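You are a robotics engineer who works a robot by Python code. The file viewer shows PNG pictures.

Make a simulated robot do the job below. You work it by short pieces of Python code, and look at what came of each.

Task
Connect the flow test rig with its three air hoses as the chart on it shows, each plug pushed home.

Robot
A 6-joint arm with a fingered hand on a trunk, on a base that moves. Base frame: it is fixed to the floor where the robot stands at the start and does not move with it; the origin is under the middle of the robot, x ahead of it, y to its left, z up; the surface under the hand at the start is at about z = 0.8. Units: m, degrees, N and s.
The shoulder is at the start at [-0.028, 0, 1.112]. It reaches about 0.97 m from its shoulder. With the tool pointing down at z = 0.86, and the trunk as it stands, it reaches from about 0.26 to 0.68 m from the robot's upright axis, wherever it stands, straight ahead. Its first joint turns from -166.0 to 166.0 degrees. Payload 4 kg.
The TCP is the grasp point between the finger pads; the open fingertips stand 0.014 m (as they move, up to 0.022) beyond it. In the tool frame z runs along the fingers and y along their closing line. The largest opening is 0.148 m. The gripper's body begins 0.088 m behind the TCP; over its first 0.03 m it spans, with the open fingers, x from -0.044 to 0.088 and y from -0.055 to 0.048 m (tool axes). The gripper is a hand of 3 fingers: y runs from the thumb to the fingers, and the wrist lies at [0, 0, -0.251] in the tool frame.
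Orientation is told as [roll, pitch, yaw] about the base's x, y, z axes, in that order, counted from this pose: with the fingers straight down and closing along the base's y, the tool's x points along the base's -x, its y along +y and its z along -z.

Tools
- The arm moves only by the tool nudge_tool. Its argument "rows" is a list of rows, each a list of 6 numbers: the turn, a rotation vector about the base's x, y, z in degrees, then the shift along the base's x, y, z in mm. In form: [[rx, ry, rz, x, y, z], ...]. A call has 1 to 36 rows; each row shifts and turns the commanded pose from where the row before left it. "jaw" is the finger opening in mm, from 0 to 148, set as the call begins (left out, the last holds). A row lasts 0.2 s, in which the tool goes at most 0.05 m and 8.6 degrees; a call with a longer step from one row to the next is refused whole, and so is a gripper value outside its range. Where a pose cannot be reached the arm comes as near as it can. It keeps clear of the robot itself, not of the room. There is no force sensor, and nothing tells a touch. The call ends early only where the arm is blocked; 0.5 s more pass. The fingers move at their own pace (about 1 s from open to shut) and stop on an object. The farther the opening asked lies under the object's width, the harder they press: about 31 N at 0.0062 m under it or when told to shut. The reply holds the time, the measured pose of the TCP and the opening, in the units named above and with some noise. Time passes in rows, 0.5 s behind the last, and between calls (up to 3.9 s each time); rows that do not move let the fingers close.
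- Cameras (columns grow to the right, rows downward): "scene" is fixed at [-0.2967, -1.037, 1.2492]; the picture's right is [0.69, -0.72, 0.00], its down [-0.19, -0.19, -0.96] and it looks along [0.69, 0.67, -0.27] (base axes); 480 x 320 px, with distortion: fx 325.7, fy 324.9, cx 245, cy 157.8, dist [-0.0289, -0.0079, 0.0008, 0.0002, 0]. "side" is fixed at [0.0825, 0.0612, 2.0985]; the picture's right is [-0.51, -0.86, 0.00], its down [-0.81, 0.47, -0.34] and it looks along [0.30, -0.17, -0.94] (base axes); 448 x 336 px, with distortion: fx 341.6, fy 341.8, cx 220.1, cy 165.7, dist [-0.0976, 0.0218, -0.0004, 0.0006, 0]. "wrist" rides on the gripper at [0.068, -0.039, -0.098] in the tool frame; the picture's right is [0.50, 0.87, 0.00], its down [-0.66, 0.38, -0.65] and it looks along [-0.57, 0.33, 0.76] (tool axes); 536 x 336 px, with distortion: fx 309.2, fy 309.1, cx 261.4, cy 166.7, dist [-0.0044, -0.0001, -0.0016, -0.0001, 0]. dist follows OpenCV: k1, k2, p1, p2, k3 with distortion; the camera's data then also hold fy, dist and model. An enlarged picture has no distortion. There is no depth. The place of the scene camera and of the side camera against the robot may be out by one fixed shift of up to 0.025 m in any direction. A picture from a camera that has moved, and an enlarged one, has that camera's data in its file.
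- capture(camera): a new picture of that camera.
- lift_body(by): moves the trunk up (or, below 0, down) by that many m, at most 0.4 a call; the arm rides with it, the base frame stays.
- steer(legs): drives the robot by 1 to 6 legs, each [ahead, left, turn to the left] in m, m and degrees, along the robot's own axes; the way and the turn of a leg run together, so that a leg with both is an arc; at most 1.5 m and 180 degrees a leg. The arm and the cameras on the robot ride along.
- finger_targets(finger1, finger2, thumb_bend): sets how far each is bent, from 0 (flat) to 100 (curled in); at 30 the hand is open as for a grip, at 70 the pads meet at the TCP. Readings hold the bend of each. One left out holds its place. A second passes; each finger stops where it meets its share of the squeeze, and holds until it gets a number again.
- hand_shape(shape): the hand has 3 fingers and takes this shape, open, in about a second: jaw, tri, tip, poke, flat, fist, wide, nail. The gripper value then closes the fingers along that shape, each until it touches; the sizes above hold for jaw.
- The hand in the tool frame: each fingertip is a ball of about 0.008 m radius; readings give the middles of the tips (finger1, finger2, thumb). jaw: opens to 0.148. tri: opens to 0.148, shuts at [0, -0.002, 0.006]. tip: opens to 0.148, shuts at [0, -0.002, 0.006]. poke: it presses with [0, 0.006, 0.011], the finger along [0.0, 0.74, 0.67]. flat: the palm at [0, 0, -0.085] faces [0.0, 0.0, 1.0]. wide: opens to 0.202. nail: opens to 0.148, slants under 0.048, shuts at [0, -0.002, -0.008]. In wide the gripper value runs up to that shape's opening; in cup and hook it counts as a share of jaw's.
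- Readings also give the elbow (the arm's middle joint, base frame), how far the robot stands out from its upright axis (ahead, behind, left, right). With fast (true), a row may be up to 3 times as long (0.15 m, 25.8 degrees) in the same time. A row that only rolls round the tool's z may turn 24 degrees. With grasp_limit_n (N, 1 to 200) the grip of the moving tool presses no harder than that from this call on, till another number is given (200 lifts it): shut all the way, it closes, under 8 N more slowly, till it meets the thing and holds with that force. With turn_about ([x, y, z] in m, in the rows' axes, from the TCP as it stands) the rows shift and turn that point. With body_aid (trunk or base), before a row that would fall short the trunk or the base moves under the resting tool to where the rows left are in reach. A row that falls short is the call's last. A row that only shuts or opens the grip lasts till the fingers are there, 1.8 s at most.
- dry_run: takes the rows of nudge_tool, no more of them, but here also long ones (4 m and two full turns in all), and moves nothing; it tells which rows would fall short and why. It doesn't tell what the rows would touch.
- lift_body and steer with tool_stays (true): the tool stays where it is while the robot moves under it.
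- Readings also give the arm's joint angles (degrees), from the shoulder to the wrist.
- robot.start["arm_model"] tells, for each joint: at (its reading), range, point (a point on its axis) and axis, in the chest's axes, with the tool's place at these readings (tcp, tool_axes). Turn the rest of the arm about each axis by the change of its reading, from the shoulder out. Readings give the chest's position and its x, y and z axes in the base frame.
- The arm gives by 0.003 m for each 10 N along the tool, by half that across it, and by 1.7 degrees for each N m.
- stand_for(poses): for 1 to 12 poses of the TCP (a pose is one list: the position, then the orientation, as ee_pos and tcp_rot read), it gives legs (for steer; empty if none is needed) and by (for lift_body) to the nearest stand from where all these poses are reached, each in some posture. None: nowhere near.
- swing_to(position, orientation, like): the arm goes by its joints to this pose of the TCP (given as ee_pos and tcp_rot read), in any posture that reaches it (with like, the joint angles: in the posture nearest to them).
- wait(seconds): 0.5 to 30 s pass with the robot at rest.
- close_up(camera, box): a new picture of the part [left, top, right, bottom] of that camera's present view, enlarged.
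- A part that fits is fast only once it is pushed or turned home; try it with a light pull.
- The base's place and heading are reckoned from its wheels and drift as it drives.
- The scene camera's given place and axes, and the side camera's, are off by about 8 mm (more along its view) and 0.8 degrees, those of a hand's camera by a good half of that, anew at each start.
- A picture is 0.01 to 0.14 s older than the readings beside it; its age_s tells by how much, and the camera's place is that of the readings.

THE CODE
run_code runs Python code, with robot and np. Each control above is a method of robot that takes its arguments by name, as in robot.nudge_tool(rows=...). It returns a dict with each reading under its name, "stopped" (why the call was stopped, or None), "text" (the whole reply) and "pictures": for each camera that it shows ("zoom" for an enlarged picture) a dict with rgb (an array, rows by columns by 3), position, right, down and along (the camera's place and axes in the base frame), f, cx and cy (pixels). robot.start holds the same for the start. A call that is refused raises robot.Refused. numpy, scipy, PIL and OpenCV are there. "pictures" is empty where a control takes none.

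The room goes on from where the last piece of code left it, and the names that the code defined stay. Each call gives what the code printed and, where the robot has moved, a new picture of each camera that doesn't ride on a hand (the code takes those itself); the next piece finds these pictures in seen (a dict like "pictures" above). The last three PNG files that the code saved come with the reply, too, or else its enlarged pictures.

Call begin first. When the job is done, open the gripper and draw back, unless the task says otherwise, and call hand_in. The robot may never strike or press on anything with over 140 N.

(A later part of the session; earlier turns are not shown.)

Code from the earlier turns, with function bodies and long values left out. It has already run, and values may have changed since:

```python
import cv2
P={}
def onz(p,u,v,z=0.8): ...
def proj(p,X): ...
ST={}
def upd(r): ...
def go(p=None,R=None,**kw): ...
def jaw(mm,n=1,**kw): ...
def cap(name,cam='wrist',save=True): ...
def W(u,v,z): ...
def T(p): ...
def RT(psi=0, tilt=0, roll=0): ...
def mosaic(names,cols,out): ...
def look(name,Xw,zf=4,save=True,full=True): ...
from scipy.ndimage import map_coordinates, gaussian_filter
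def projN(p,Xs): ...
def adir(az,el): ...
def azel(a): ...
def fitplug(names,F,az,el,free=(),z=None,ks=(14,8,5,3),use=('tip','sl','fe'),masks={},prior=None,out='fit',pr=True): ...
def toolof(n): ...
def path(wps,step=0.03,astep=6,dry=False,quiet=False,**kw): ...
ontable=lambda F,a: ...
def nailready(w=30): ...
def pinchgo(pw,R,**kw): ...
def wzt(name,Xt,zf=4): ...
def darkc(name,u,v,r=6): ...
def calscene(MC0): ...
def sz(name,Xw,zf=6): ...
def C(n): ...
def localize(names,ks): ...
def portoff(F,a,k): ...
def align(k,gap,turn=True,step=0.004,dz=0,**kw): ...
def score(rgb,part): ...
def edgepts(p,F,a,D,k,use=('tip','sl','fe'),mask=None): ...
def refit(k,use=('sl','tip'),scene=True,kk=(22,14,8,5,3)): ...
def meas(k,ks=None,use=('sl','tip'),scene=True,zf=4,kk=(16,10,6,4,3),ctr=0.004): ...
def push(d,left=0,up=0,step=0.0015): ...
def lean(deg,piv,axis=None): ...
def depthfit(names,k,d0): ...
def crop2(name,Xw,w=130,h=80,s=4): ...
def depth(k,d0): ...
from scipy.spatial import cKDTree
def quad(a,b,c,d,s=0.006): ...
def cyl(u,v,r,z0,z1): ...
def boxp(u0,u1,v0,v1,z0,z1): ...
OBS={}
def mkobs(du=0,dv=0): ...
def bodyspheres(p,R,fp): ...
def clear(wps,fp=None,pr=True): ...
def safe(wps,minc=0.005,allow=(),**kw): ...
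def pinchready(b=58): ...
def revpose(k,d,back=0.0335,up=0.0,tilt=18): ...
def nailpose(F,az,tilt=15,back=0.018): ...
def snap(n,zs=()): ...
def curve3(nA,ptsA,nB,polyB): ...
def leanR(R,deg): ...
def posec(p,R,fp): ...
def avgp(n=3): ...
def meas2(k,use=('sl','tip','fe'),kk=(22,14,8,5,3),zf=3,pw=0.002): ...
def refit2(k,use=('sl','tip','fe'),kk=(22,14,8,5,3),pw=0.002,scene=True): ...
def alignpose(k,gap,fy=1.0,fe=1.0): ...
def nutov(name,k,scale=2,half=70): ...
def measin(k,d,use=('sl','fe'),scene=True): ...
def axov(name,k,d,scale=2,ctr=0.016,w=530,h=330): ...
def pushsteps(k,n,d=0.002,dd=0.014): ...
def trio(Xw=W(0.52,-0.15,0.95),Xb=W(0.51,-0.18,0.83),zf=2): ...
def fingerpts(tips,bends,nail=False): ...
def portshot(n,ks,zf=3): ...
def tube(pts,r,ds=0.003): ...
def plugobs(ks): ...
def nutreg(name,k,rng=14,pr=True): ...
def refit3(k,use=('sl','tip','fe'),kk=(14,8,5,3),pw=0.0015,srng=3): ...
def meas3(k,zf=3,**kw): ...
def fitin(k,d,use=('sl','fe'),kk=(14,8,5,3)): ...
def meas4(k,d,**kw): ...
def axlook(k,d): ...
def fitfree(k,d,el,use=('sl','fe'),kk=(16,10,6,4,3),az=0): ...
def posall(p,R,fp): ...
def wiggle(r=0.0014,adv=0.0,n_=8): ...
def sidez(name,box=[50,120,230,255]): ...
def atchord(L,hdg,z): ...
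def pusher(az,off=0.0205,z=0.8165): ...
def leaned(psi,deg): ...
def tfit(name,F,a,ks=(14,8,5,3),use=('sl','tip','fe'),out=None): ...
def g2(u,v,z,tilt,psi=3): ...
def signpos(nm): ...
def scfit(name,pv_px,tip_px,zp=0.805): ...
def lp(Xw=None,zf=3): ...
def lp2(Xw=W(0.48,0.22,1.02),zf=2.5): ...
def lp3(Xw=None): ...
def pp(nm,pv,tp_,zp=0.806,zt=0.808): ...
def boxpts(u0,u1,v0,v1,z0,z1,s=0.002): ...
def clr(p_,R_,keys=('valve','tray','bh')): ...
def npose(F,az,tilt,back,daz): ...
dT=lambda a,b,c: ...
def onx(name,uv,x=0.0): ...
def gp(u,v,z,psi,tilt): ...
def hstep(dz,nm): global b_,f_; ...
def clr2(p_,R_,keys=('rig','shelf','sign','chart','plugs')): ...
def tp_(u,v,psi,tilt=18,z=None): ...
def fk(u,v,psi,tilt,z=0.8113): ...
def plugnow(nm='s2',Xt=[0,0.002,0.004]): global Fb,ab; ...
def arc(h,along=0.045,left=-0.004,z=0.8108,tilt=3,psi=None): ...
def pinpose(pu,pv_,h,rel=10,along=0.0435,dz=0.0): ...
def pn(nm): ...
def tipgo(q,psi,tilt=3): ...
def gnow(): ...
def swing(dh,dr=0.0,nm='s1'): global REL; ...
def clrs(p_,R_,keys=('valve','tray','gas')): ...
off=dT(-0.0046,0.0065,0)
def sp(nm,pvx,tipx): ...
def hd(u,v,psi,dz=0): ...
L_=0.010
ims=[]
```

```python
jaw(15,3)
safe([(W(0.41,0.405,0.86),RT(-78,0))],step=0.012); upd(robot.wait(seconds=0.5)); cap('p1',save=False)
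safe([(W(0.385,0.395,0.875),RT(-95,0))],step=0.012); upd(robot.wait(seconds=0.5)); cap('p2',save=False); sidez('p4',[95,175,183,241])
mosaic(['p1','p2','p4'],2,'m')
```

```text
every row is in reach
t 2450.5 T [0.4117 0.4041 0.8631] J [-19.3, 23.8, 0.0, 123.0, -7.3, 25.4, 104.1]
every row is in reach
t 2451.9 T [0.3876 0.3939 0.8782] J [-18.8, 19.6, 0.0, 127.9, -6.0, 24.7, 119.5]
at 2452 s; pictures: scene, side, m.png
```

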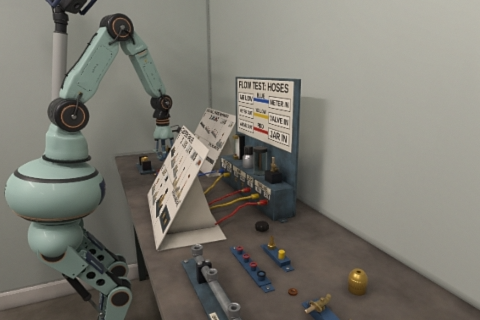

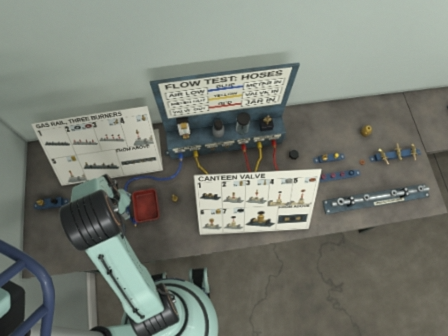

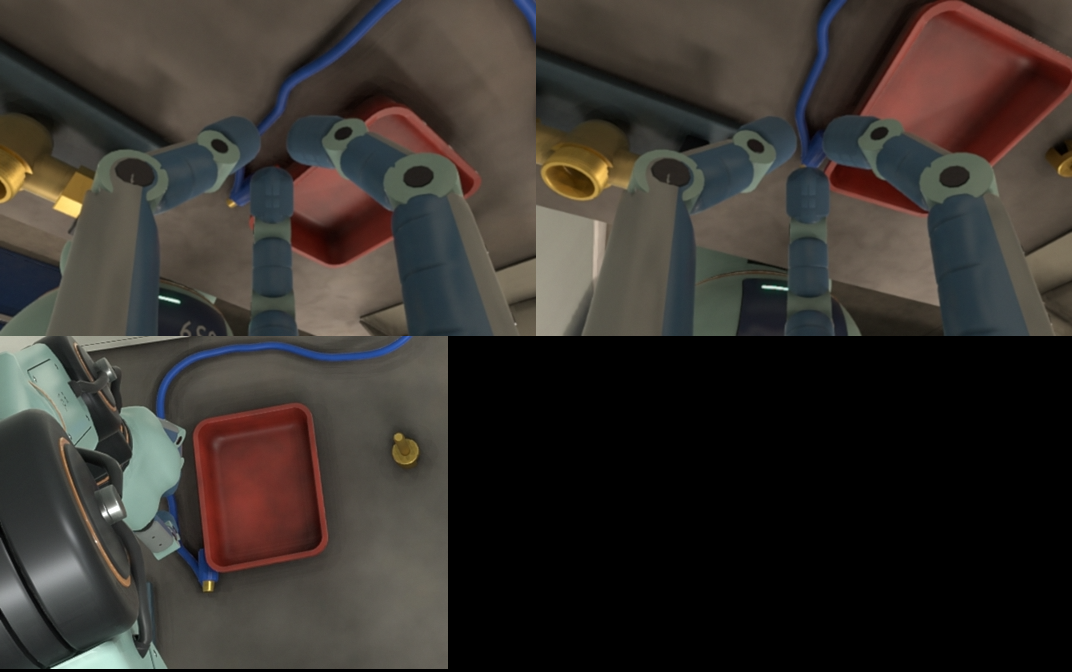

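```python
h1=[onz(C('p1'),a,b,0.804) for a,b in [(263,127),(279,107),(288,86),(303,72),(335,54),(360,30),(385,5)]]
h2=[onz(C('p2'),a-536,b,0.804) for a,b in [(806,148),(800,120),(810,88),(823,58),(824,35),(830,15)]]
print([T(q)[:2].round(4).tolist() for q in h1]); print([T(q)[:2].round(4).tolist() for q in h2])
print('pivot',T(onz(C('p1'),231,205,0.8074)), 'side',[T(onz(C('p4'),a,b-336,0.804)+off)[:2].round(4).tolist() for a,b in [(208,590),(174,515),(162,410),(165,380),(185,358)]])
```

```text
[[0.3935, 0.3932], [0.4101, 0.3955], [0.423, 0.4009], [0.4341, 0.4006], [0.4518, 0.3953], [0.4677, 0.3954], [0.4824, 0.3958]]
[[0.3456, 0.3736], [0.3645, 0.3872], [0.3875, 0.3914], [0.4071, 0.3929], [0.4184, 0.3983], [0.4286, 0.4002]]
pivot [0.3274 0.3664 0.8074] side [[0.3309, 0.3693], [0.3928, 0.3919], [0.4789, 0.3968], [0.5035, 0.3932], [0.5198, 0.3765]]
at 2452 s; pictures: none, as the robot has not moved
```

```python
jaw(19,2); R=RT(-88,5); Gt=np.array([0,0.0088,0.006]); tgt=W(0.4295,0.3895,0.8102)-R@Gt; print(T(tgt),clrs(tgt,R))
safe([(tgt+[0,0,0.04],R),(tgt+[0,0,0.014],R)],step=0.012,minc=0.0); e=avgp(2)-ST['cp']; print(T(e)); cap('p1',save=False)
go(tgt-e+[0,0,0.005],R,step=0.003); e=avgp(2)-ST['cp']; print(T(e))
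cap('p2',save=False); wzt('p3',[0.0,0,0.012],2.6); sidez('p4',[95,175,183,241]); mosaic(['p1','p2','p3','p4'],2,'m')
```

```text
[0.4292 0.3988 0.8154] {'tray': (1.2, 8)}
clearance mm {'tray': (7, 'finger')}
every row is in reach
t 2455.1 T [0.4314 0.3976 0.8331] J [-20.0, 30.0, 0.0, 118.5, -17.1, 26.0, 124.0]
[ 0.0022 -0.0011  0.0033]
t 2457.4 T [0.429  0.4006 0.8191] J [-20.1, 31.8, 0.0, 118.6, -18.4, 24.3, 125.5]
[0.0019 0.0006 0.0021]
at 2458 s; pictures: scene, side, m.png
```

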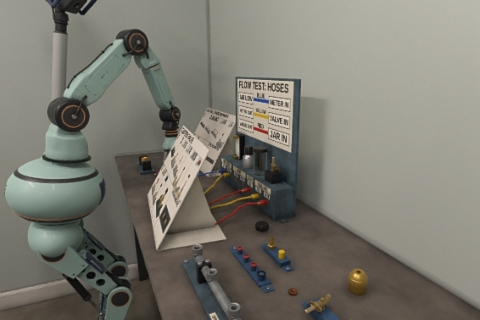

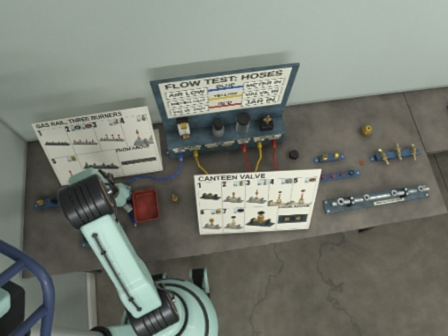

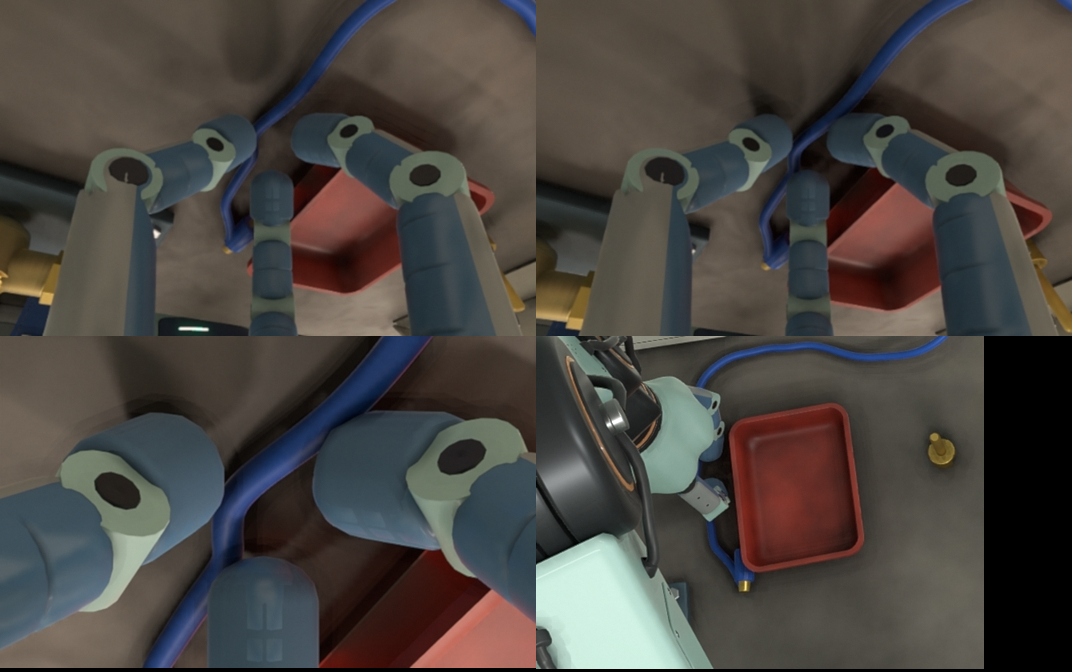

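```python
go(tgt-e+dT(0,-0.0005,0.003),R,step=0.002); go(tgt-e+dT(0,0,-0.0003),R,step=0.002); p=avgp(2); print(T(p-tgt)*1000); wzt('p1',[0.0,0,0.008],3)
g=ST['cp']+ST['cR']@Gt; R2=RT(-88,1); go(g+dT(0,0.003,-0.0008)-R2@Gt,R2,step=0.002,astep=2); p=avgp(1); print(T(p))
jaw(1.5,4,grasp_limit_n=18); upd(robot.wait(seconds=0.5)); print(ST['r']['fingertips']); wzt('p2',[0.0,0,0.008],3)
c0=ST['cp'].copy(); path([(c0+dT(0.002,0.008,0.004),None),(c0+dT(0.006,0.022,0.016),RT(-88,0))],step=0.002,astep=2); upd(robot.wait(seconds=0.5))
cap('p3',save=False); sidez('p4',[95,175,183,241]); mosaic(['p1','p2','p3','p4'],2,'m'); print(ST['r']['fingertips'])
```

```text
t 2459.0 T [0.4304 0.3981 0.8194] J [-19.9, 31.9, 0.0, 118.6, -18.4, 24.2, 125.3]
t 2459.8 T [0.4285 0.3975 0.817 ] J [-19.8, 32.2, 0.0, 118.6, -18.5, 23.7, 125.4]
[-0.6956 -0.846   1.9398]
t 2461.6 T [0.4294 0.4006 0.8159] J [-18.0, 31.8, 0.0, 119.3, -9.4, 21.6, 115.2]
[0.4292 0.4006 0.8159]
[[0.0059, 0.0036, 0.0057], [-0.003, 0.002, 0.0052], [-0.0002, -0.0095, 0.0064]]
t 2467.2 T [0.4352 0.4196 0.8316] J [-19.8, 30.7, 0.0, 117.3, -6.6, 24.4, 114.2]
[[0.0059, 0.0044, 0.0058], [-0.003, 0.002, 0.0052], [-0.0002, -0.0095, 0.0064]]
at 2468 s; pictures: scene, side, m.png
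```

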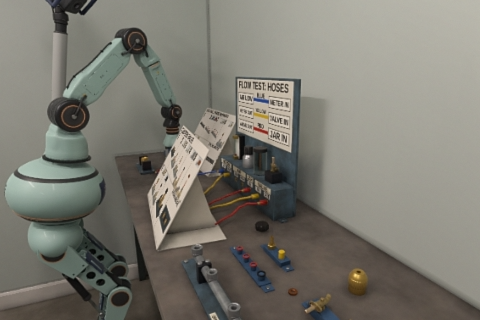

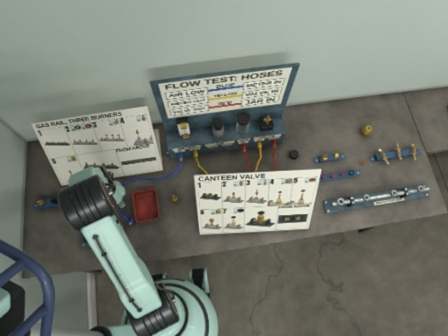

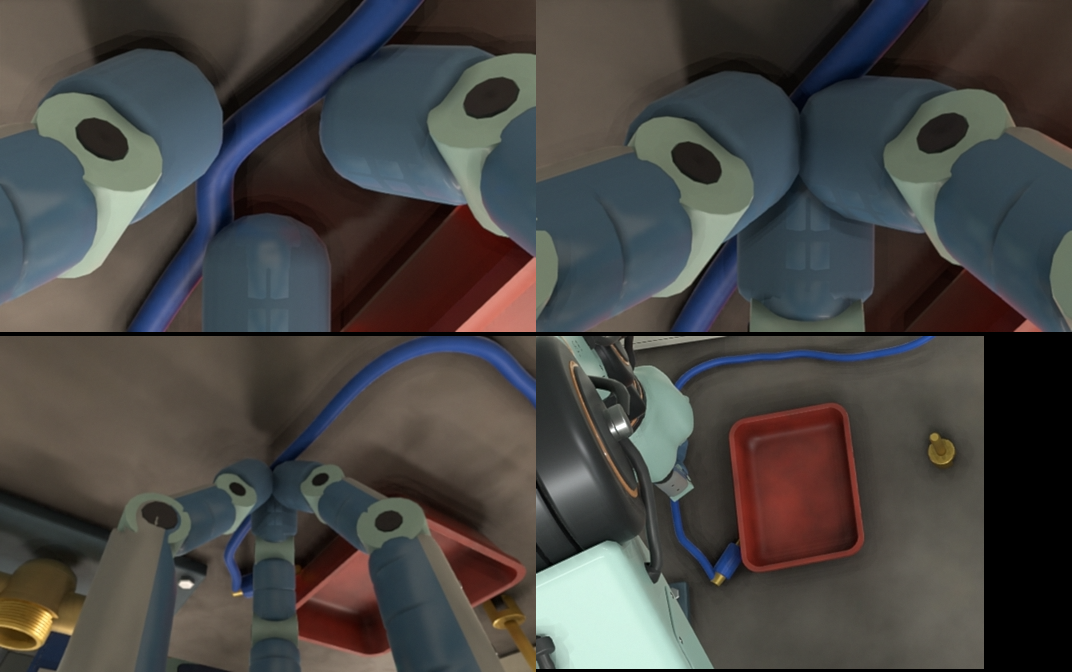

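```python
TR={}
def track(nm,pv0,h0,box=None,dbg=True):
    # coarse search on colour masks, side camera
    box=box or [100,200,156,242]; sidez(nm,box); im=P[nm]['rgb'].astype(float); c=C(nm)
    blue=((im[...,2]>im[...,0]*1.6+8)&(im[...,2]>im[...,1]*1.2)).astype(np.float32)
    brass=((im[...,0]>im[...,2]*1.7+6)&(im[...,1]>im[...,0]*0.52)).astype(np.float32)
    blue=cv2.GaussianBlur(blue,(0,0),1.2); brass=cv2.GaussianBlur(brass,(0,0),1.2)
    S=np.array([(a,l) for a in(9,14,19,24,29) for l in(-5.5,0,5.5)])/1000; N=np.array([(a,l) for a in(20,25,30) for l in(-10.5,10.5)]+[(35,-5.5),(35,5.5)])/1000; B=np.array([(a,0) for a in(2,5,35,38,41,44,46.5)])/1000
    def val(m,Q): q=projN(c,Q); return map_coordinates(m,[q[:,1],q[:,0]],order=1,mode='constant')
    best=[]
    def sc(G_):
        pv_=G_[:,:3]; h=np.radians(G_[:,3]); a=np.array([adir(x,0) for x in G_[:,3]]); l=np.c_[-a[:,1],a[:,0],np.zeros(len(a))]
        f=lambda m,X:val(m,(pv_[:,None]+a[:,None]*X[None,:,0,None]+l[:,None]*X[None,:,1,None]).reshape(-1,3)-off).reshape(len(a),-1).mean(1)
        return f(blue,S)-0.6*f(blue,N)+0.8*f(brass,B)
    x=np.r_[pv0[:2],0.8078,h0]
    for r,s,ra,sa in((0.016,0.002,48,6),(0.002,0.0005,6,1.5)):
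        G_=np.array([(x[0]+i,x[1]+j,x[2],x[3]+k) for i in np.arange(-r,r+1e-9,s) for j in np.arange(-r,r+1e-9,s) for k in np.arange(-ra,ra+1e-9,sa)]); v=sc(G_); x=G_[np.argmax(v)]
    pv_=x[:3]; a=adir(x[3],0); o=P[nm]['rgb'].copy()
    for s in(0,0.032,0.048): cv2.circle(o,tuple(np.round(proj(c,pv_+a*s-off)).astype(int)),2,(0,255,0),-1)
    P['o_'+nm]={'rgb':o}; TR.update(pv=pv_,h=x[3]); print(nm,'pivot',T(pv_)[:2],'h %.1f'%x[3],'Q',T(pv_+a*0.028)[:2],'score %.2f'%v.max(),'hand',T(ST['p'])); return v.max()
def mv(du,dv,dz=0,psi=None,nm='r0',dh=0):
    safe([(ST['cp']+dT(du,dv,dz),None if psi is None else RT(psi,0))],step=0.0012,astep=1,minc=0.001,quiet=True); upd(robot.wait(seconds=0.5)); return track(nm,TR['pv']+dT(du,dv,0),TR['h']+dh)
track('r0',W(0.336,0.397,0.8078),-40)
mv(0.008,0.008,nm='r1',dh=-20); mv(0.010,0.004,nm='r2',dh=-20); mv(0.010,-0.001,nm='r3',dh=-20)
mosaic(['o_r0','o_r1','o_r2','o_r3'],2,'m')
```

```text
r0 pivot [0.3372 0.3899] h -32.5 Q [0.3608 0.3749] score 1.26 hand [0.4351 0.4195 0.8315]
every row is in reach
r1 pivot [0.3451 0.3995] h -52.5 Q [0.3622 0.3773] score 1.36 hand [0.4432 0.4282 0.8316]
every row is in reach
r2 pivot [0.357 0.407] h -78.5 Q [0.3626 0.3795] score 1.40 hand [0.4535 0.433  0.8314]
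every row is in reach
r3 pivot [0.3656 0.4081] h -92.5 Q [0.3644 0.3801] score 1.45 hand [0.4619 0.4324 0.8318]
at 2476 s; pictures: scene, side, m.png
```

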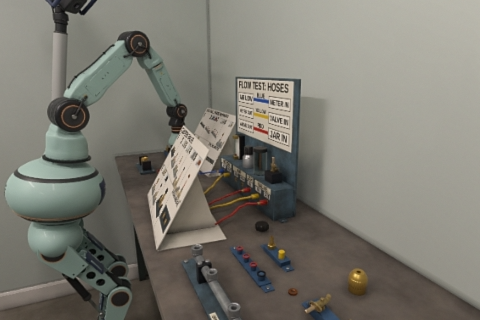

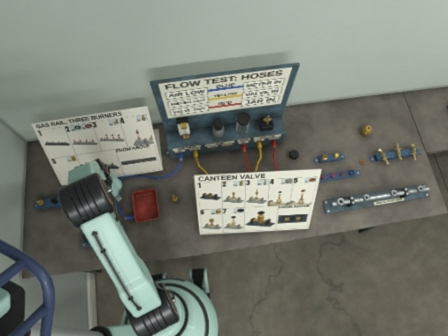

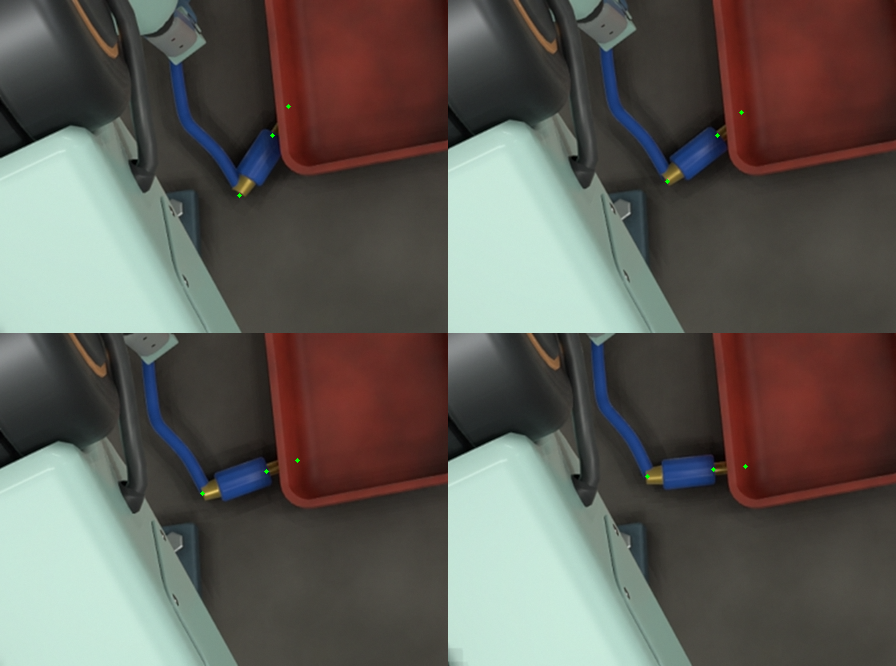

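```python
mv(0.010,-0.001,nm='r0',dh=-20); mv(0.009,-0.006,nm='r1',dh=-22); mv(0.006,-0.008,nm='r2',dh=-22)
mosaic(['o_r0','o_r1','o_r2'],2,'m')
```

```text
every row is in reach
r0 pivot [0.3765 0.4075] h -111.0 Q [0.3665 0.3813] score 1.49 hand [0.4728 0.4308 0.8324]
every row is in reach
r1 pivot [0.3854 0.4031] h -125.5 Q [0.3691 0.3803] score 1.51 hand [0.4834 0.4252 0.8316]
clearance mm {'gas': (22, 'camera')}
every row is in reach
r2 pivot [0.3918 0.3941] h -140.0 Q [0.3703 0.3761] score 1.35 hand [0.4891 0.4172 0.8326]
at 2484 s; pictures: scene, side, m.png
```

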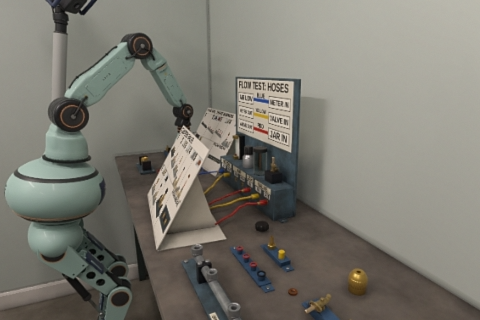

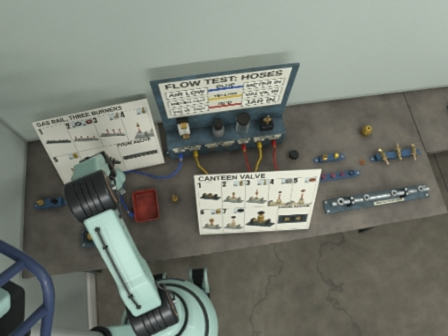

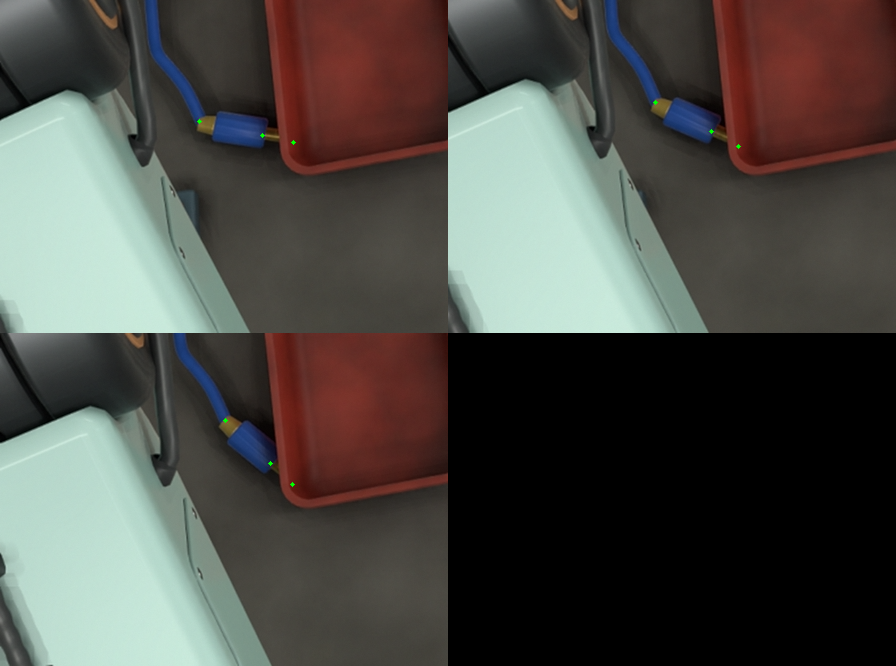

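```python
sidez('a4',[20,85,200,220]); cap('a1',save=False); sz('a2',W(0.56,0.40,0.90),4); sidez('a5',[95,145,175,205])
mosaic(['a4','a1','a2','a5'],2,'m')
S0=robot.start['pictures']['side']; print(np.round(S0['position'],3))
```

```text
[0.082 0.061 2.098]
at 2484 s; pictures: m.png
```

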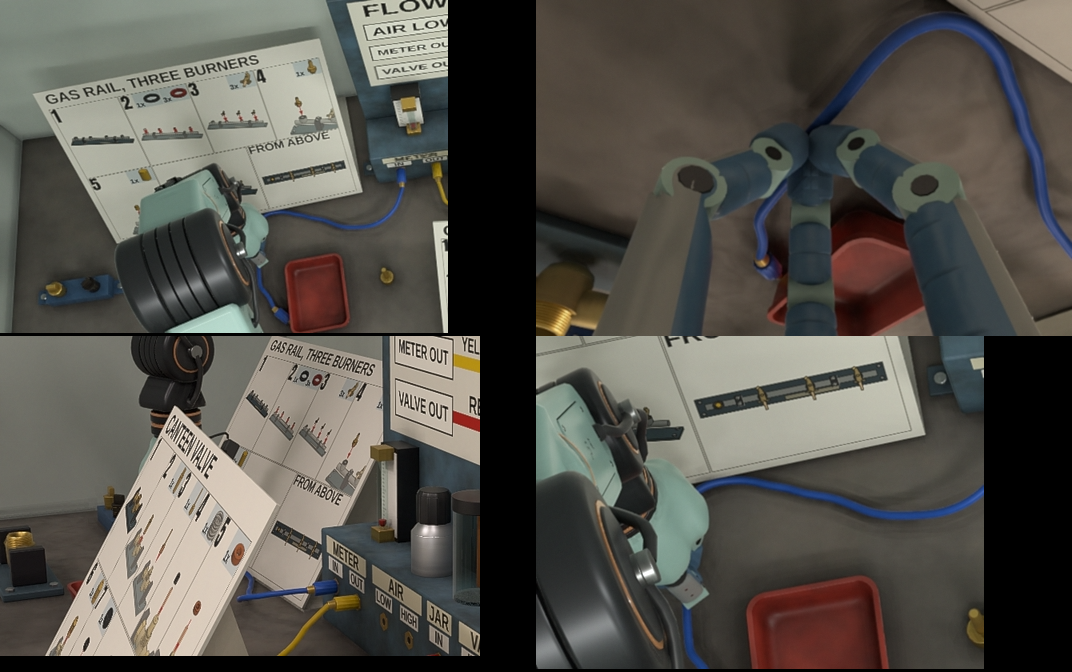

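```python
mv(-0.006,-0.006,psi=-85,nm='r0',dh=-5)
cur=robot.capture(camera='side')['pictures']['side']; P['sd0']=S0; P['sd1']=cur
a=cv2.resize(S0['rgb'][85:220,20:200],None,fx=3,fy=3,interpolation=cv2.INTER_CUBIC); b=cv2.resize(cur['rgb'][85:220,20:200],None,fx=3,fy=3,interpolation=cv2.INTER_CUBIC)
P['x0']={'rgb':a}; P['x1']={'rgb':b}; mosaic(['x0','x1','o_r0'],2,'m')
g0_=cv2.cvtColor(S0['rgb'],cv2.COLOR_RGB2GRAY); g1_=cv2.cvtColor(cur['rgb'],cv2.COLOR_RGB2GRAY)
def shiftof(x,y,z,r=9,s=14):
    t=cv2.resize(g0_[y-r:y+r+1,x-r:x+r+1],None,fx=4,fy=4,interpolation=cv2.INTER_CUBIC); im=cv2.resize(g1_[y-r-s:y+r+s+1,x-r-s:x+r+s+1],None,fx=4,fy=4,interpolation=cv2.INTER_CUBIC)
    m=cv2.matchTemplate(im,t,cv2.TM_CCOEFF_NORMED); j=np.unravel_index(np.argmax(m),m.shape); dx,dy=j[1]/4-s,j[0]/4-s
    d=T(onz(C('sd0'),x+dx,y+dy,z)-onz(C('sd0'),x,y,z)); print((x,y),dx,dy,'mm',(d[:2]*1000).round(1),round(float(m.max()),2))
shiftof(145,161,0.85); shiftof(50,123,1.04); shiftof(118,113,1.04); shiftof(146,205,0.82); shiftof(175,198,0.82)
```

```text
clearance mm {'tray': (19, 'finger')}
every row is in reach
r0 pivot [0.387  0.3811] h -157.0 Q [0.3612 0.3701] score 1.00 hand [0.4818 0.4109 0.8314]
(145, 161) 2.0 -7.75 mm [ 31.6 -10.1] 0.96
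(50, 123) 0.75 -2.5 mm [ 9.6 -2.3] 0.94
(118, 113) 0.5 -6.75 mm [27.1 -2.7] 0.93
(146, 205) 0.75 0.25 mm [-1.4 -2.8] 0.97
(175, 198) 0.0 0.0 mm [0. 0.] 0.84
at 2487 s; pictures: scene, side, m.png
```

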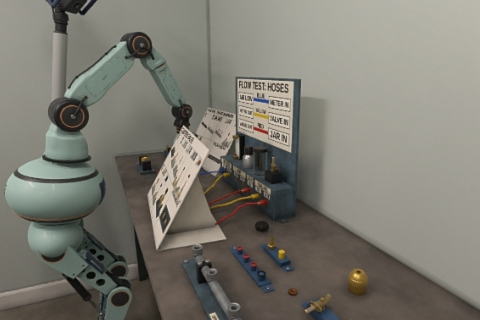

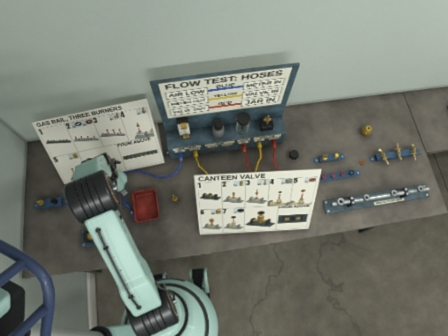

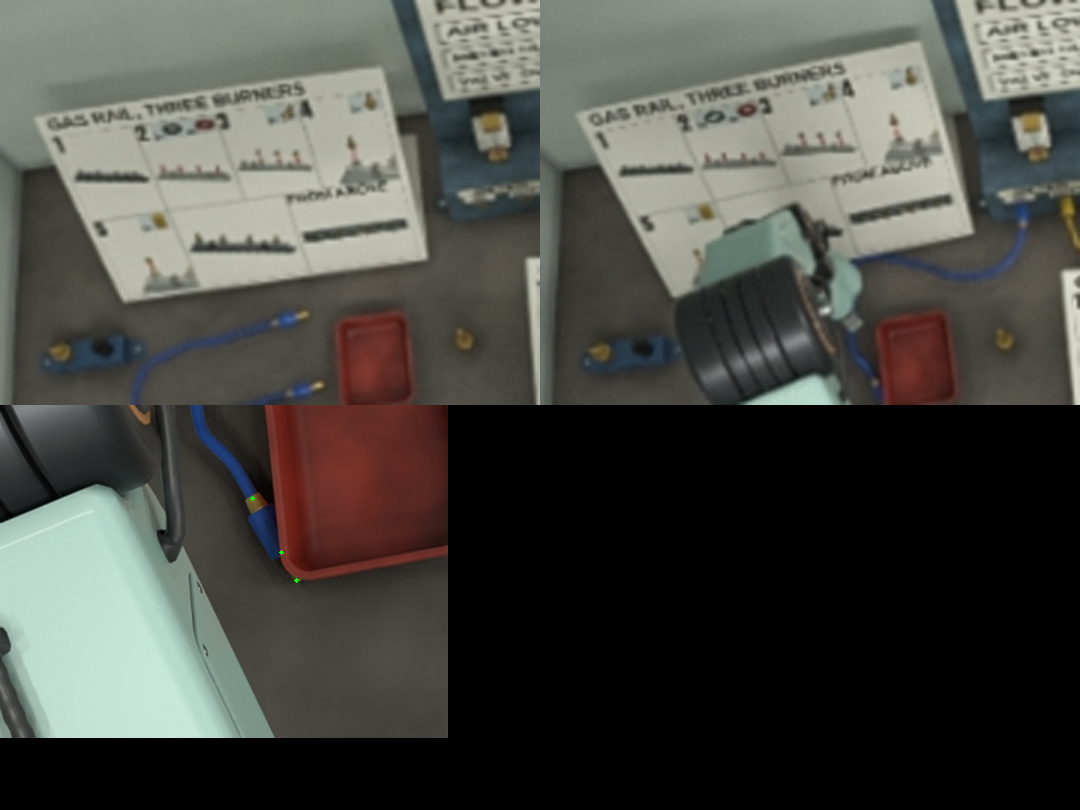

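```python
OBS['tray']=cKDTree(OBS['tray'].data+dT(-0.001,-0.002,0))
def steerplug(hd_,ds,nm,gain=0.7,maxl=0.007,psi=None):
    h=TR['h']; dh=(hd_-h+180)%360-180; lat_=float(np.clip(-np.radians(dh)*0.026*gain,-maxl,maxl)); a=adir(h,0); d=T(a*ds+np.cross([0,0,1.],a)*lat_)
    return mv(d[0],d[1],nm=nm,psi=psi)
for j in range(4):
    s=steerplug(-166,0.007,'r%d'%j)
    if s<0.8: break
mosaic(['o_r%d'%k for k in range(j+1)],2,'m')
```

```text
clearance mm {'tray': (16, 'finger')}
every row is in reach
r0 pivot [0.3825 0.375 ] h -166.0 Q [0.3554 0.3682] score 1.24 hand [0.4765 0.4038 0.8321]
clearance mm {'tray': (15, 'finger')}
every row is in reach
r1 pivot [0.3765 0.3714] h -172.0 Q [0.3488 0.3675] score 1.17 hand [0.47   0.4045 0.8309]
clearance mm {'tray': (16, 'finger')}
every row is in reach
r2 pivot [0.3693 0.3723] h -169.0 Q [0.3418 0.367 ] score 1.43 hand [0.4631 0.4059 0.8315]
clearance mm {'tray': (16, 'finger')}
every row is in reach
r3 pivot [0.3618 0.3717] h -169.0 Q [0.3343 0.3664] score 1.60 hand [0.4561 0.4036 0.832 ]
at 2495 s; pictures: scene, side, m.png
```

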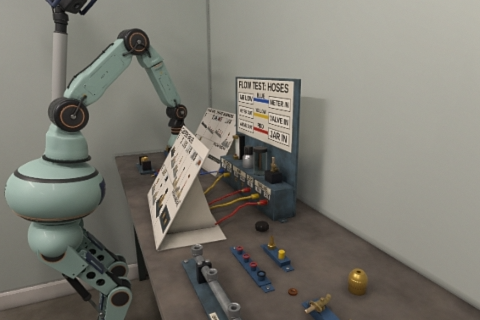

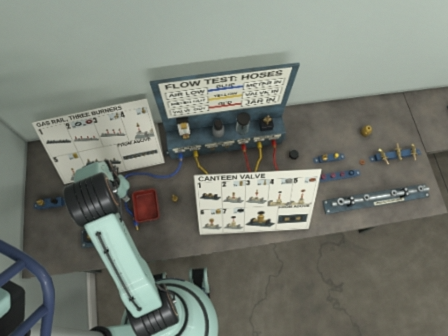

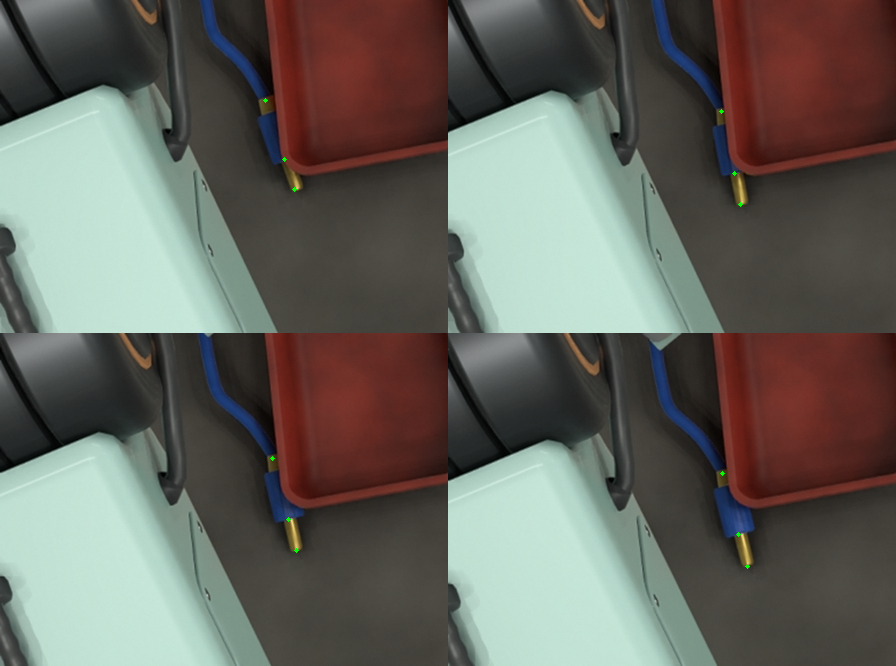

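```python
for j in range(4):
    s=steerplug(-150,0.0075,'r%d'%j,psi=-84+j*1.5)
    if s<0.8: break
mosaic(['o_r%d'%k for k in range(j+1)],2,'m')
```

```text
clearance mm {'tray': (18, 'finger')}
every row is in reach
r0 pivot [0.3538 0.3748] h -161.5 Q [0.3273 0.366 ] score 1.78 hand [0.4468 0.4092 0.8324]
clearance mm {'tray': (20, 'finger')}
every row is in reach
r1 pivot [0.3468 0.3743] h -158.5 Q [0.3207 0.364 ] score 1.80 hand [0.4382 0.4099 0.8316]
clearance mm {'tray': (20, 'finger')}
every row is in reach
r2 pivot [0.3408 0.3705] h -161.5 Q [0.3142 0.3616] score 1.79 hand [0.4319 0.4088 0.8326]
clearance mm {'tray': (21, 'finger')}
every row is in reach
r3 pivot [0.3331 0.3713] h -155.5 Q [0.3077 0.3597] score 1.80 hand [0.423  0.4106 0.8324]
at 2504 s; pictures: scene, side, m.png
```

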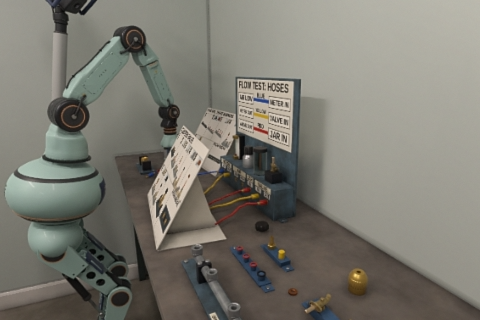

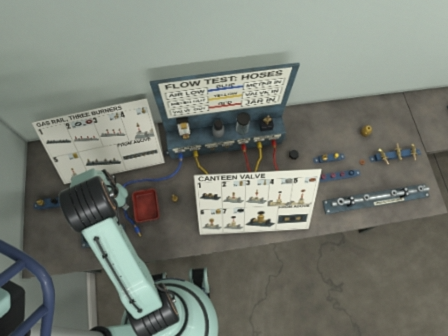

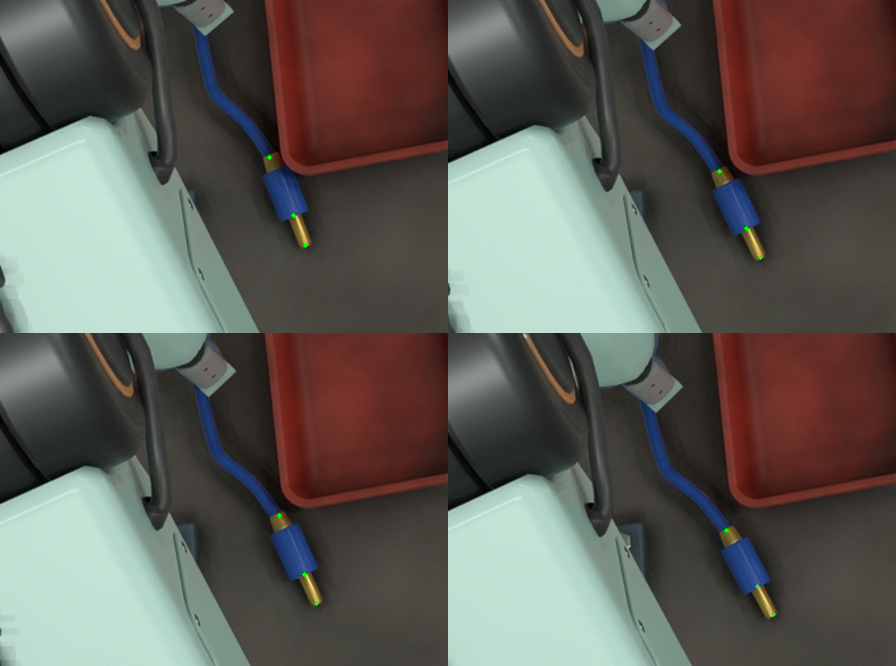

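```python
steerplug(-135,0.004,'r0'); steerplug(-135,0.006,'r1')
mv(0.004,-0.004,-0.013,nm='r2',psi=-77); mv(0.001,-0.002,0.0,nm='r3',psi=-72)
mosaic(['o_r%d'%k for k in range(4)],2,'m')
```

```text
every row is in reach
r0 pivot [0.3259 0.3752] h -146.5 Q [0.3025 0.3598] score 1.80 hand [0.4162 0.4145 0.8324]
every row is in reach
r1 pivot [0.3221 0.3763] h -143.5 Q [0.2996 0.3596] score 1.80 hand [0.4115 0.4171 0.8334]
clearance mm {'tray': (18, 'finger')}
every row is in reach
r2 pivot [0.3226 0.373 ] h -148.0 Q [0.2988 0.3581] score 1.78 hand [0.4139 0.4118 0.8179]
clearance mm {'tray': (15, 'finger')}
every row is in reach
r3 pivot [0.3269 0.3626] h -166.0 Q [0.2998 0.3559] score 1.79 hand [0.415  0.4094 0.8213]
at 2514 s; pictures: scene, side, m.png
```

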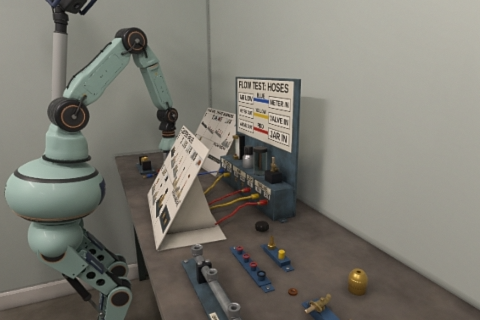

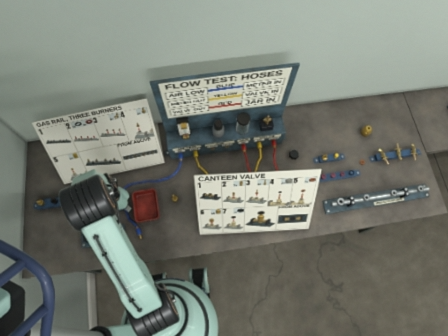

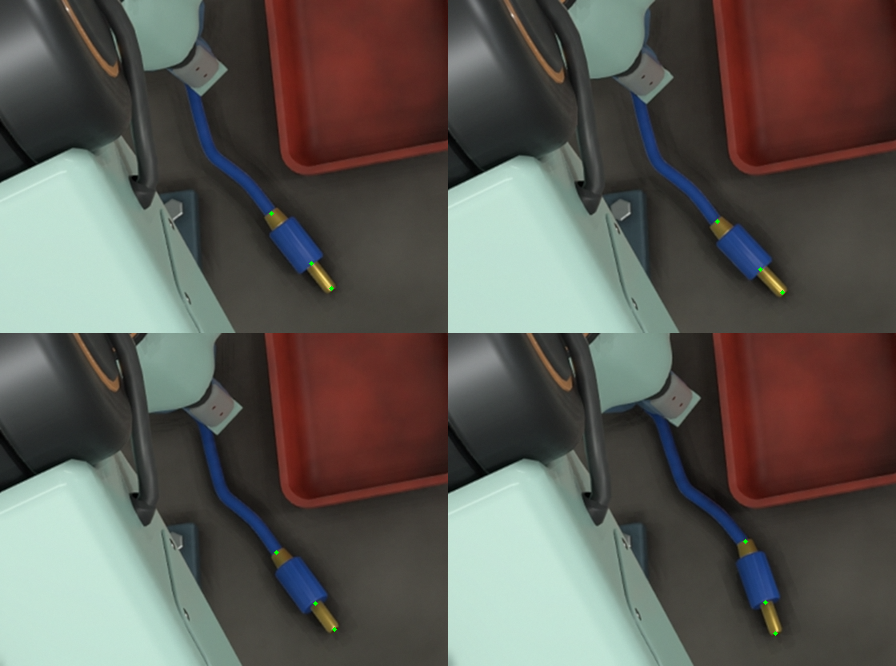

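```python
mv(0.002,-0.005,-0.002,nm='r0',psi=-76)
for j,mm in enumerate([7,13,19]): jaw(mm,3,grasp_limit_n=3)
track('r1',TR['pv'],TR['h'])
jaw(19,1,grasp_limit_n=200); path([(ST['cp']+[0,0,0.016],None)],step=0.002); path([(ST['cp']+[0,0,0.05],None)],step=0.015); track('r2',TR['pv'],TR['h'])
upd(robot.wait(seconds=8)); track('r3',TR['pv'],TR['h'])
mosaic(['o_r%d'%k for k in range(4)],2,'m')
```

```text
clearance mm {'tray': (11, 'finger')}
every row is in reach
r0 pivot [0.3281 0.3611] h -169.0 Q [0.3006 0.3557] score 1.79 hand [0.418  0.4043 0.8164]
r1 pivot [0.3313 0.3678] h -160.0 Q [0.305  0.3582] score 1.79 hand [0.4184 0.4041 0.8167]
t 2522.3 T [0.4162 0.406  0.8333] J [-18.9, 28.6, 0.0, 122.1, -7.6, 21.4, 102.5]
t 2523.5 T [0.4176 0.4035 0.8824] J [-19.0, 21.6, 0.0, 122.1, -5.9, 28.3, 100.6]
r2 pivot [0.3248 0.3506] h -188.5 Q [0.2971 0.3547] score 1.79 hand [0.4176 0.4035 0.8824]
r3 pivot [0.3248 0.3506] h -188.5 Q [0.2971 0.3547] score 1.79 hand [0.4178 0.4037 0.8822]
at 2532 s; pictures: scene, side, m.png
```

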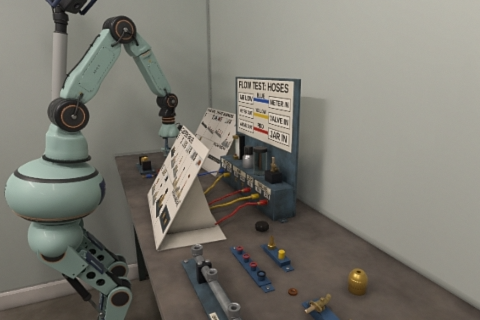

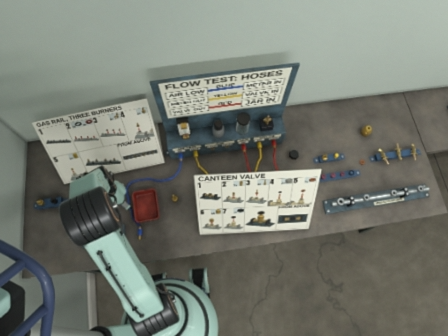

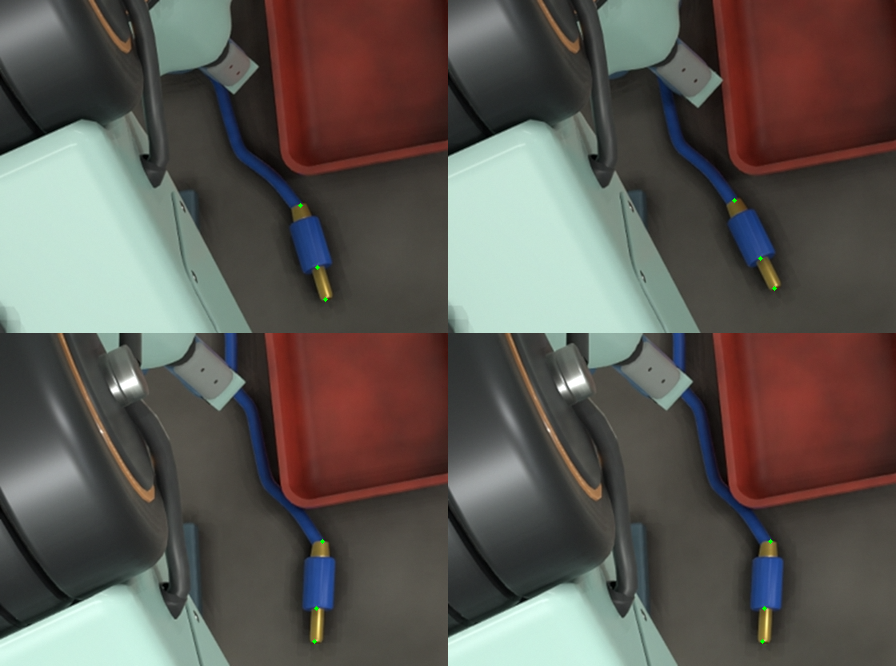

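```python
safe([(W(0.40,0.38,0.93),RT(-40,0)),(W(0.38,0.36,0.93),RT(60,0)),(W(0.36,0.355,0.92),RT(165,12))],step=0.02,astep=8)
nailready(31)
F0=TR['pv']+adir(TR['h'],0)*0.032; az0=TR['h']%360
for tilt in (8,12,15,18):
    p_,R_=nailpose(F0,az0,tilt,0.022); print(tilt,T(p_),clr2(p_,R_,('valve','tray','sign')))
p_,R_=nailpose(F0,az0,12,0.022); path([(p_+[0,0,0.05],R_),(p_,R_)],dry=True)
cap('p1',save=False); look('p2',F0,4,save=False); mosaic(['p1','p2'],2,'m')
```

```text
every row is in reach
t 2538.4 T [0.3626 0.3523 0.9232] J [-10.2, 14.9, 0.0, 125.0, 5.3, 43.1, -158.5]
[67.0, 66.0, 100.0] [[0.0203, 0.0123, -0.0082], [-0.0196, 0.0122, -0.008], [-0.0008, 0.0275, -0.039]]
8 [0.3216 0.351  0.8017] {'valve': (8.8, 10, 'finger'), 'tray': (-0.2, 16, 'finger')}
12 [0.321  0.3511 0.801 ] {'valve': (9.2, 10, 'finger'), 'tray': (-1.7, 16, 'finger')}
15 [0.3205 0.3512 0.8006] {'valve': (9.5, 10, 'finger'), 'tray': (-2.8, 16, 'finger')}
18 [0.32   0.3513 0.8001] {'valve': (9.8, 10, 'finger'), 'tray': (-3.7, 16, 'finger')}
every row is in reach
at 2546 s; pictures: scene, side, m.png
```

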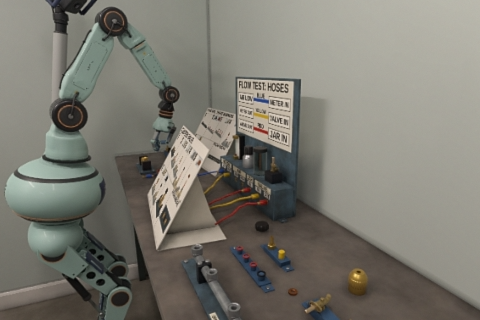

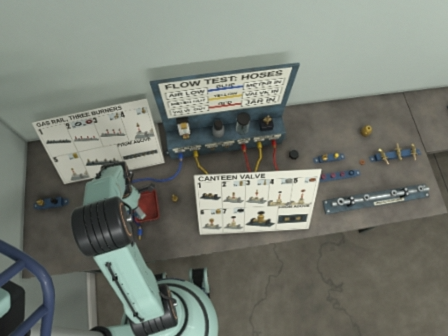

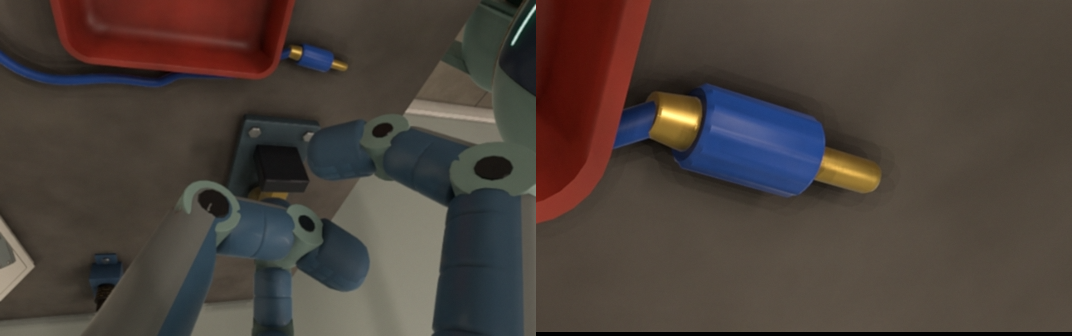

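```python
Fb,ab,_=fitplug(['p2'],F0,az0,0,prior=lambda F,a:ontable(F,a)+[a[2]/0.05],ks=(16,12,8,5,3),out=None)
p_,R_=nailpose(Fb,azel(ab)[0],13,0.022)
safe([(p_+[0,0,0.06],R_),(p_+[0,0,0.024],R_)],minc=0.003,step=0.012); e=avgp(3)-ST['cp']; print('e',T(e))
cap('p3',save=False); look('p4',Fb-ab*0.012,3,save=False)
F2,a2,_=fitplug(['p2','p4'],Fb,azel(ab)[0],0,prior=lambda F,a:ontable(F,a)+[a[2]/0.05],ks=(10,6,3),out=None)
F3,a3,_=fitplug(['p4'],F2,azel(a2)[0],0,prior=lambda F,a:ontable(F,a)+[a[2]/0.02],ks=(6,3),out=None)
mosaic(['o_p2','p3','o_p4'],2,'m')
```

```text
F [0.2934 0.3542 0.8073] az,el [174.1   -1.08] med 0.4 {}
clearance mm {'valve': (14, 'finger'), 'tray': (19, 'finger')}
every row is in reach
t 2547.8 T [0.3256 0.3492 0.8283] J [-11.4, 26.5, 0.0, 131.1, 4.9, 26.8, -166.6]
e [ 0.0042 -0.0021  0.0035]
F [0.2933 0.3543 0.8069] az,el [174.17   0.15] med 0.57 {}
F [0.2941 0.3538 0.8073] az,el [173.7   -0.63] med 0.91 {}
at 2549 s; pictures: scene, side, m.png
```

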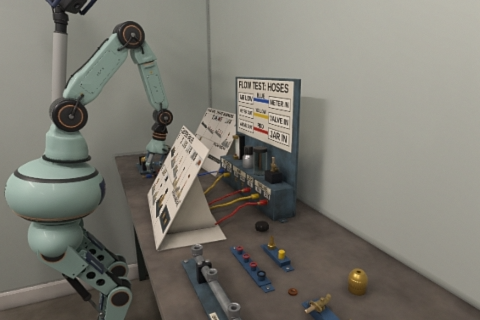

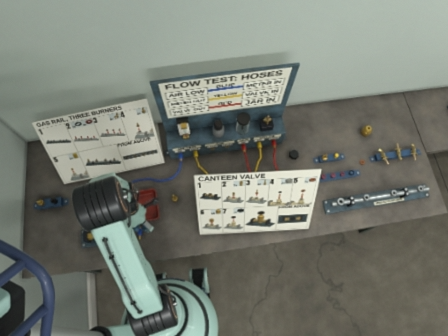

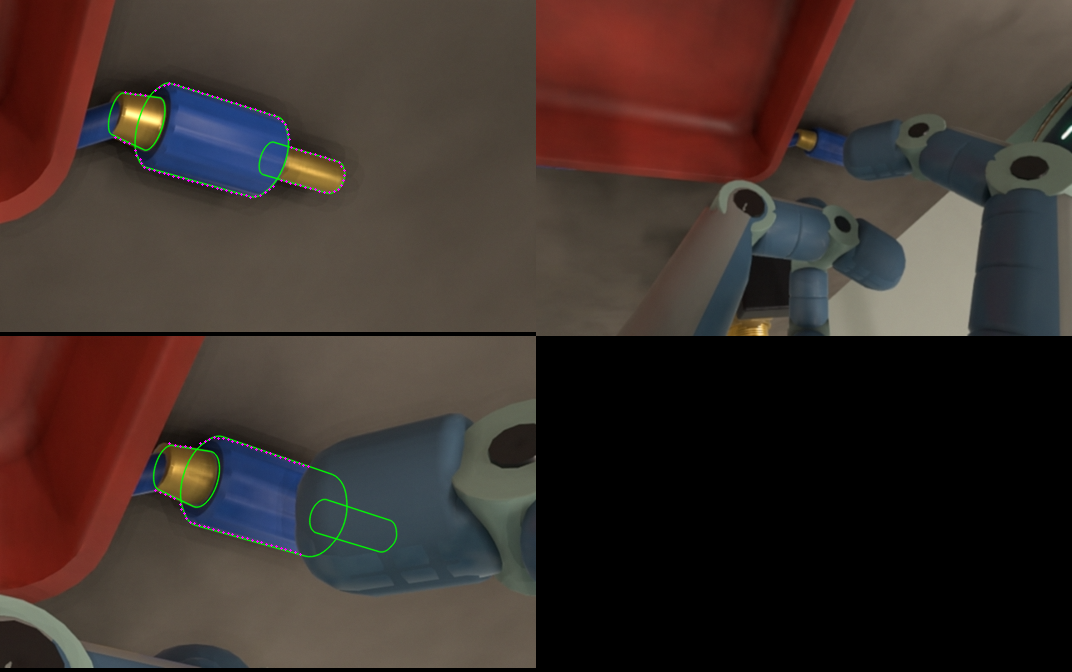

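```python
Fb=(F2+F3)/2; az=174.0; ab=adir(az,0); p_,R_=nailpose(Fb,az,13,0.0215); print(T(p_),clr2(p_,R_,('valve','tray')))
go(p_-e+[0,0,0.010],R_,step=0.004); e=avgp(2)-ST['cp']; print(T(e))
go(p_-e+[0,0,0.003],R_,step=0.002); e=avgp(2)-ST['cp']; print(T(e))
go(p_-e+[0,0,0.0009],R_,step=0.002); p=avgp(3); print('meas-target',T(p-p_)*1000,ST['r']['fingertips'])
cap('p2',save=False); look('p3',Fb-ab*0.014,3,save=False)
F3,a3,_=fitplug(['p3'],Fb,az,0,prior=lambda F,a:ontable(F,a)+[a[2]/0.02],ks=(10,6,3),out=None)
tp,tR=toolof('p3'); print('F in tool',(tR.T@(F3-tp)*1000).round(1),(tR.T@a3).round(3))
mosaic(['p2','o_p3'],2,'m')
```

```text
[0.321  0.3512 0.8009] {'valve': (10.0, 10, 'finger'), 'tray': (-2.3, 16, 'finger')}
t 2550.5 T [0.3195 0.3519 0.81  ] J [-11.9, 29.3, 0.0, 131.6, 5.6, 23.5, -166.8]
[ 0.0027 -0.0015  0.0028]
t 2552.8 T [0.3196 0.3508 0.8054] J [-11.7, 30.1, 0.0, 131.5, 5.6, 22.7, -167.2]
[ 0.0011 -0.002   0.0045]
t 2554.9 T [0.3219 0.3511 0.8047] J [-11.7, 30.1, 0.0, 131.5, 5.7, 22.2, -167.1]
meas-target [ 0.1485 -0.1632  4.3477] [[0.0203, 0.0123, -0.0082], [-0.0196, 0.0122, -0.008], [-0.0004, 0.027, -0.0414]]
F [0.2933 0.3553 0.8073] az,el [174.28  -0.02] med 0.38 {}
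F in tool [-0.9 27.7  3.1] [0.015 0.977 0.215]
at 2557 s; pictures: scene, side, m.png
```

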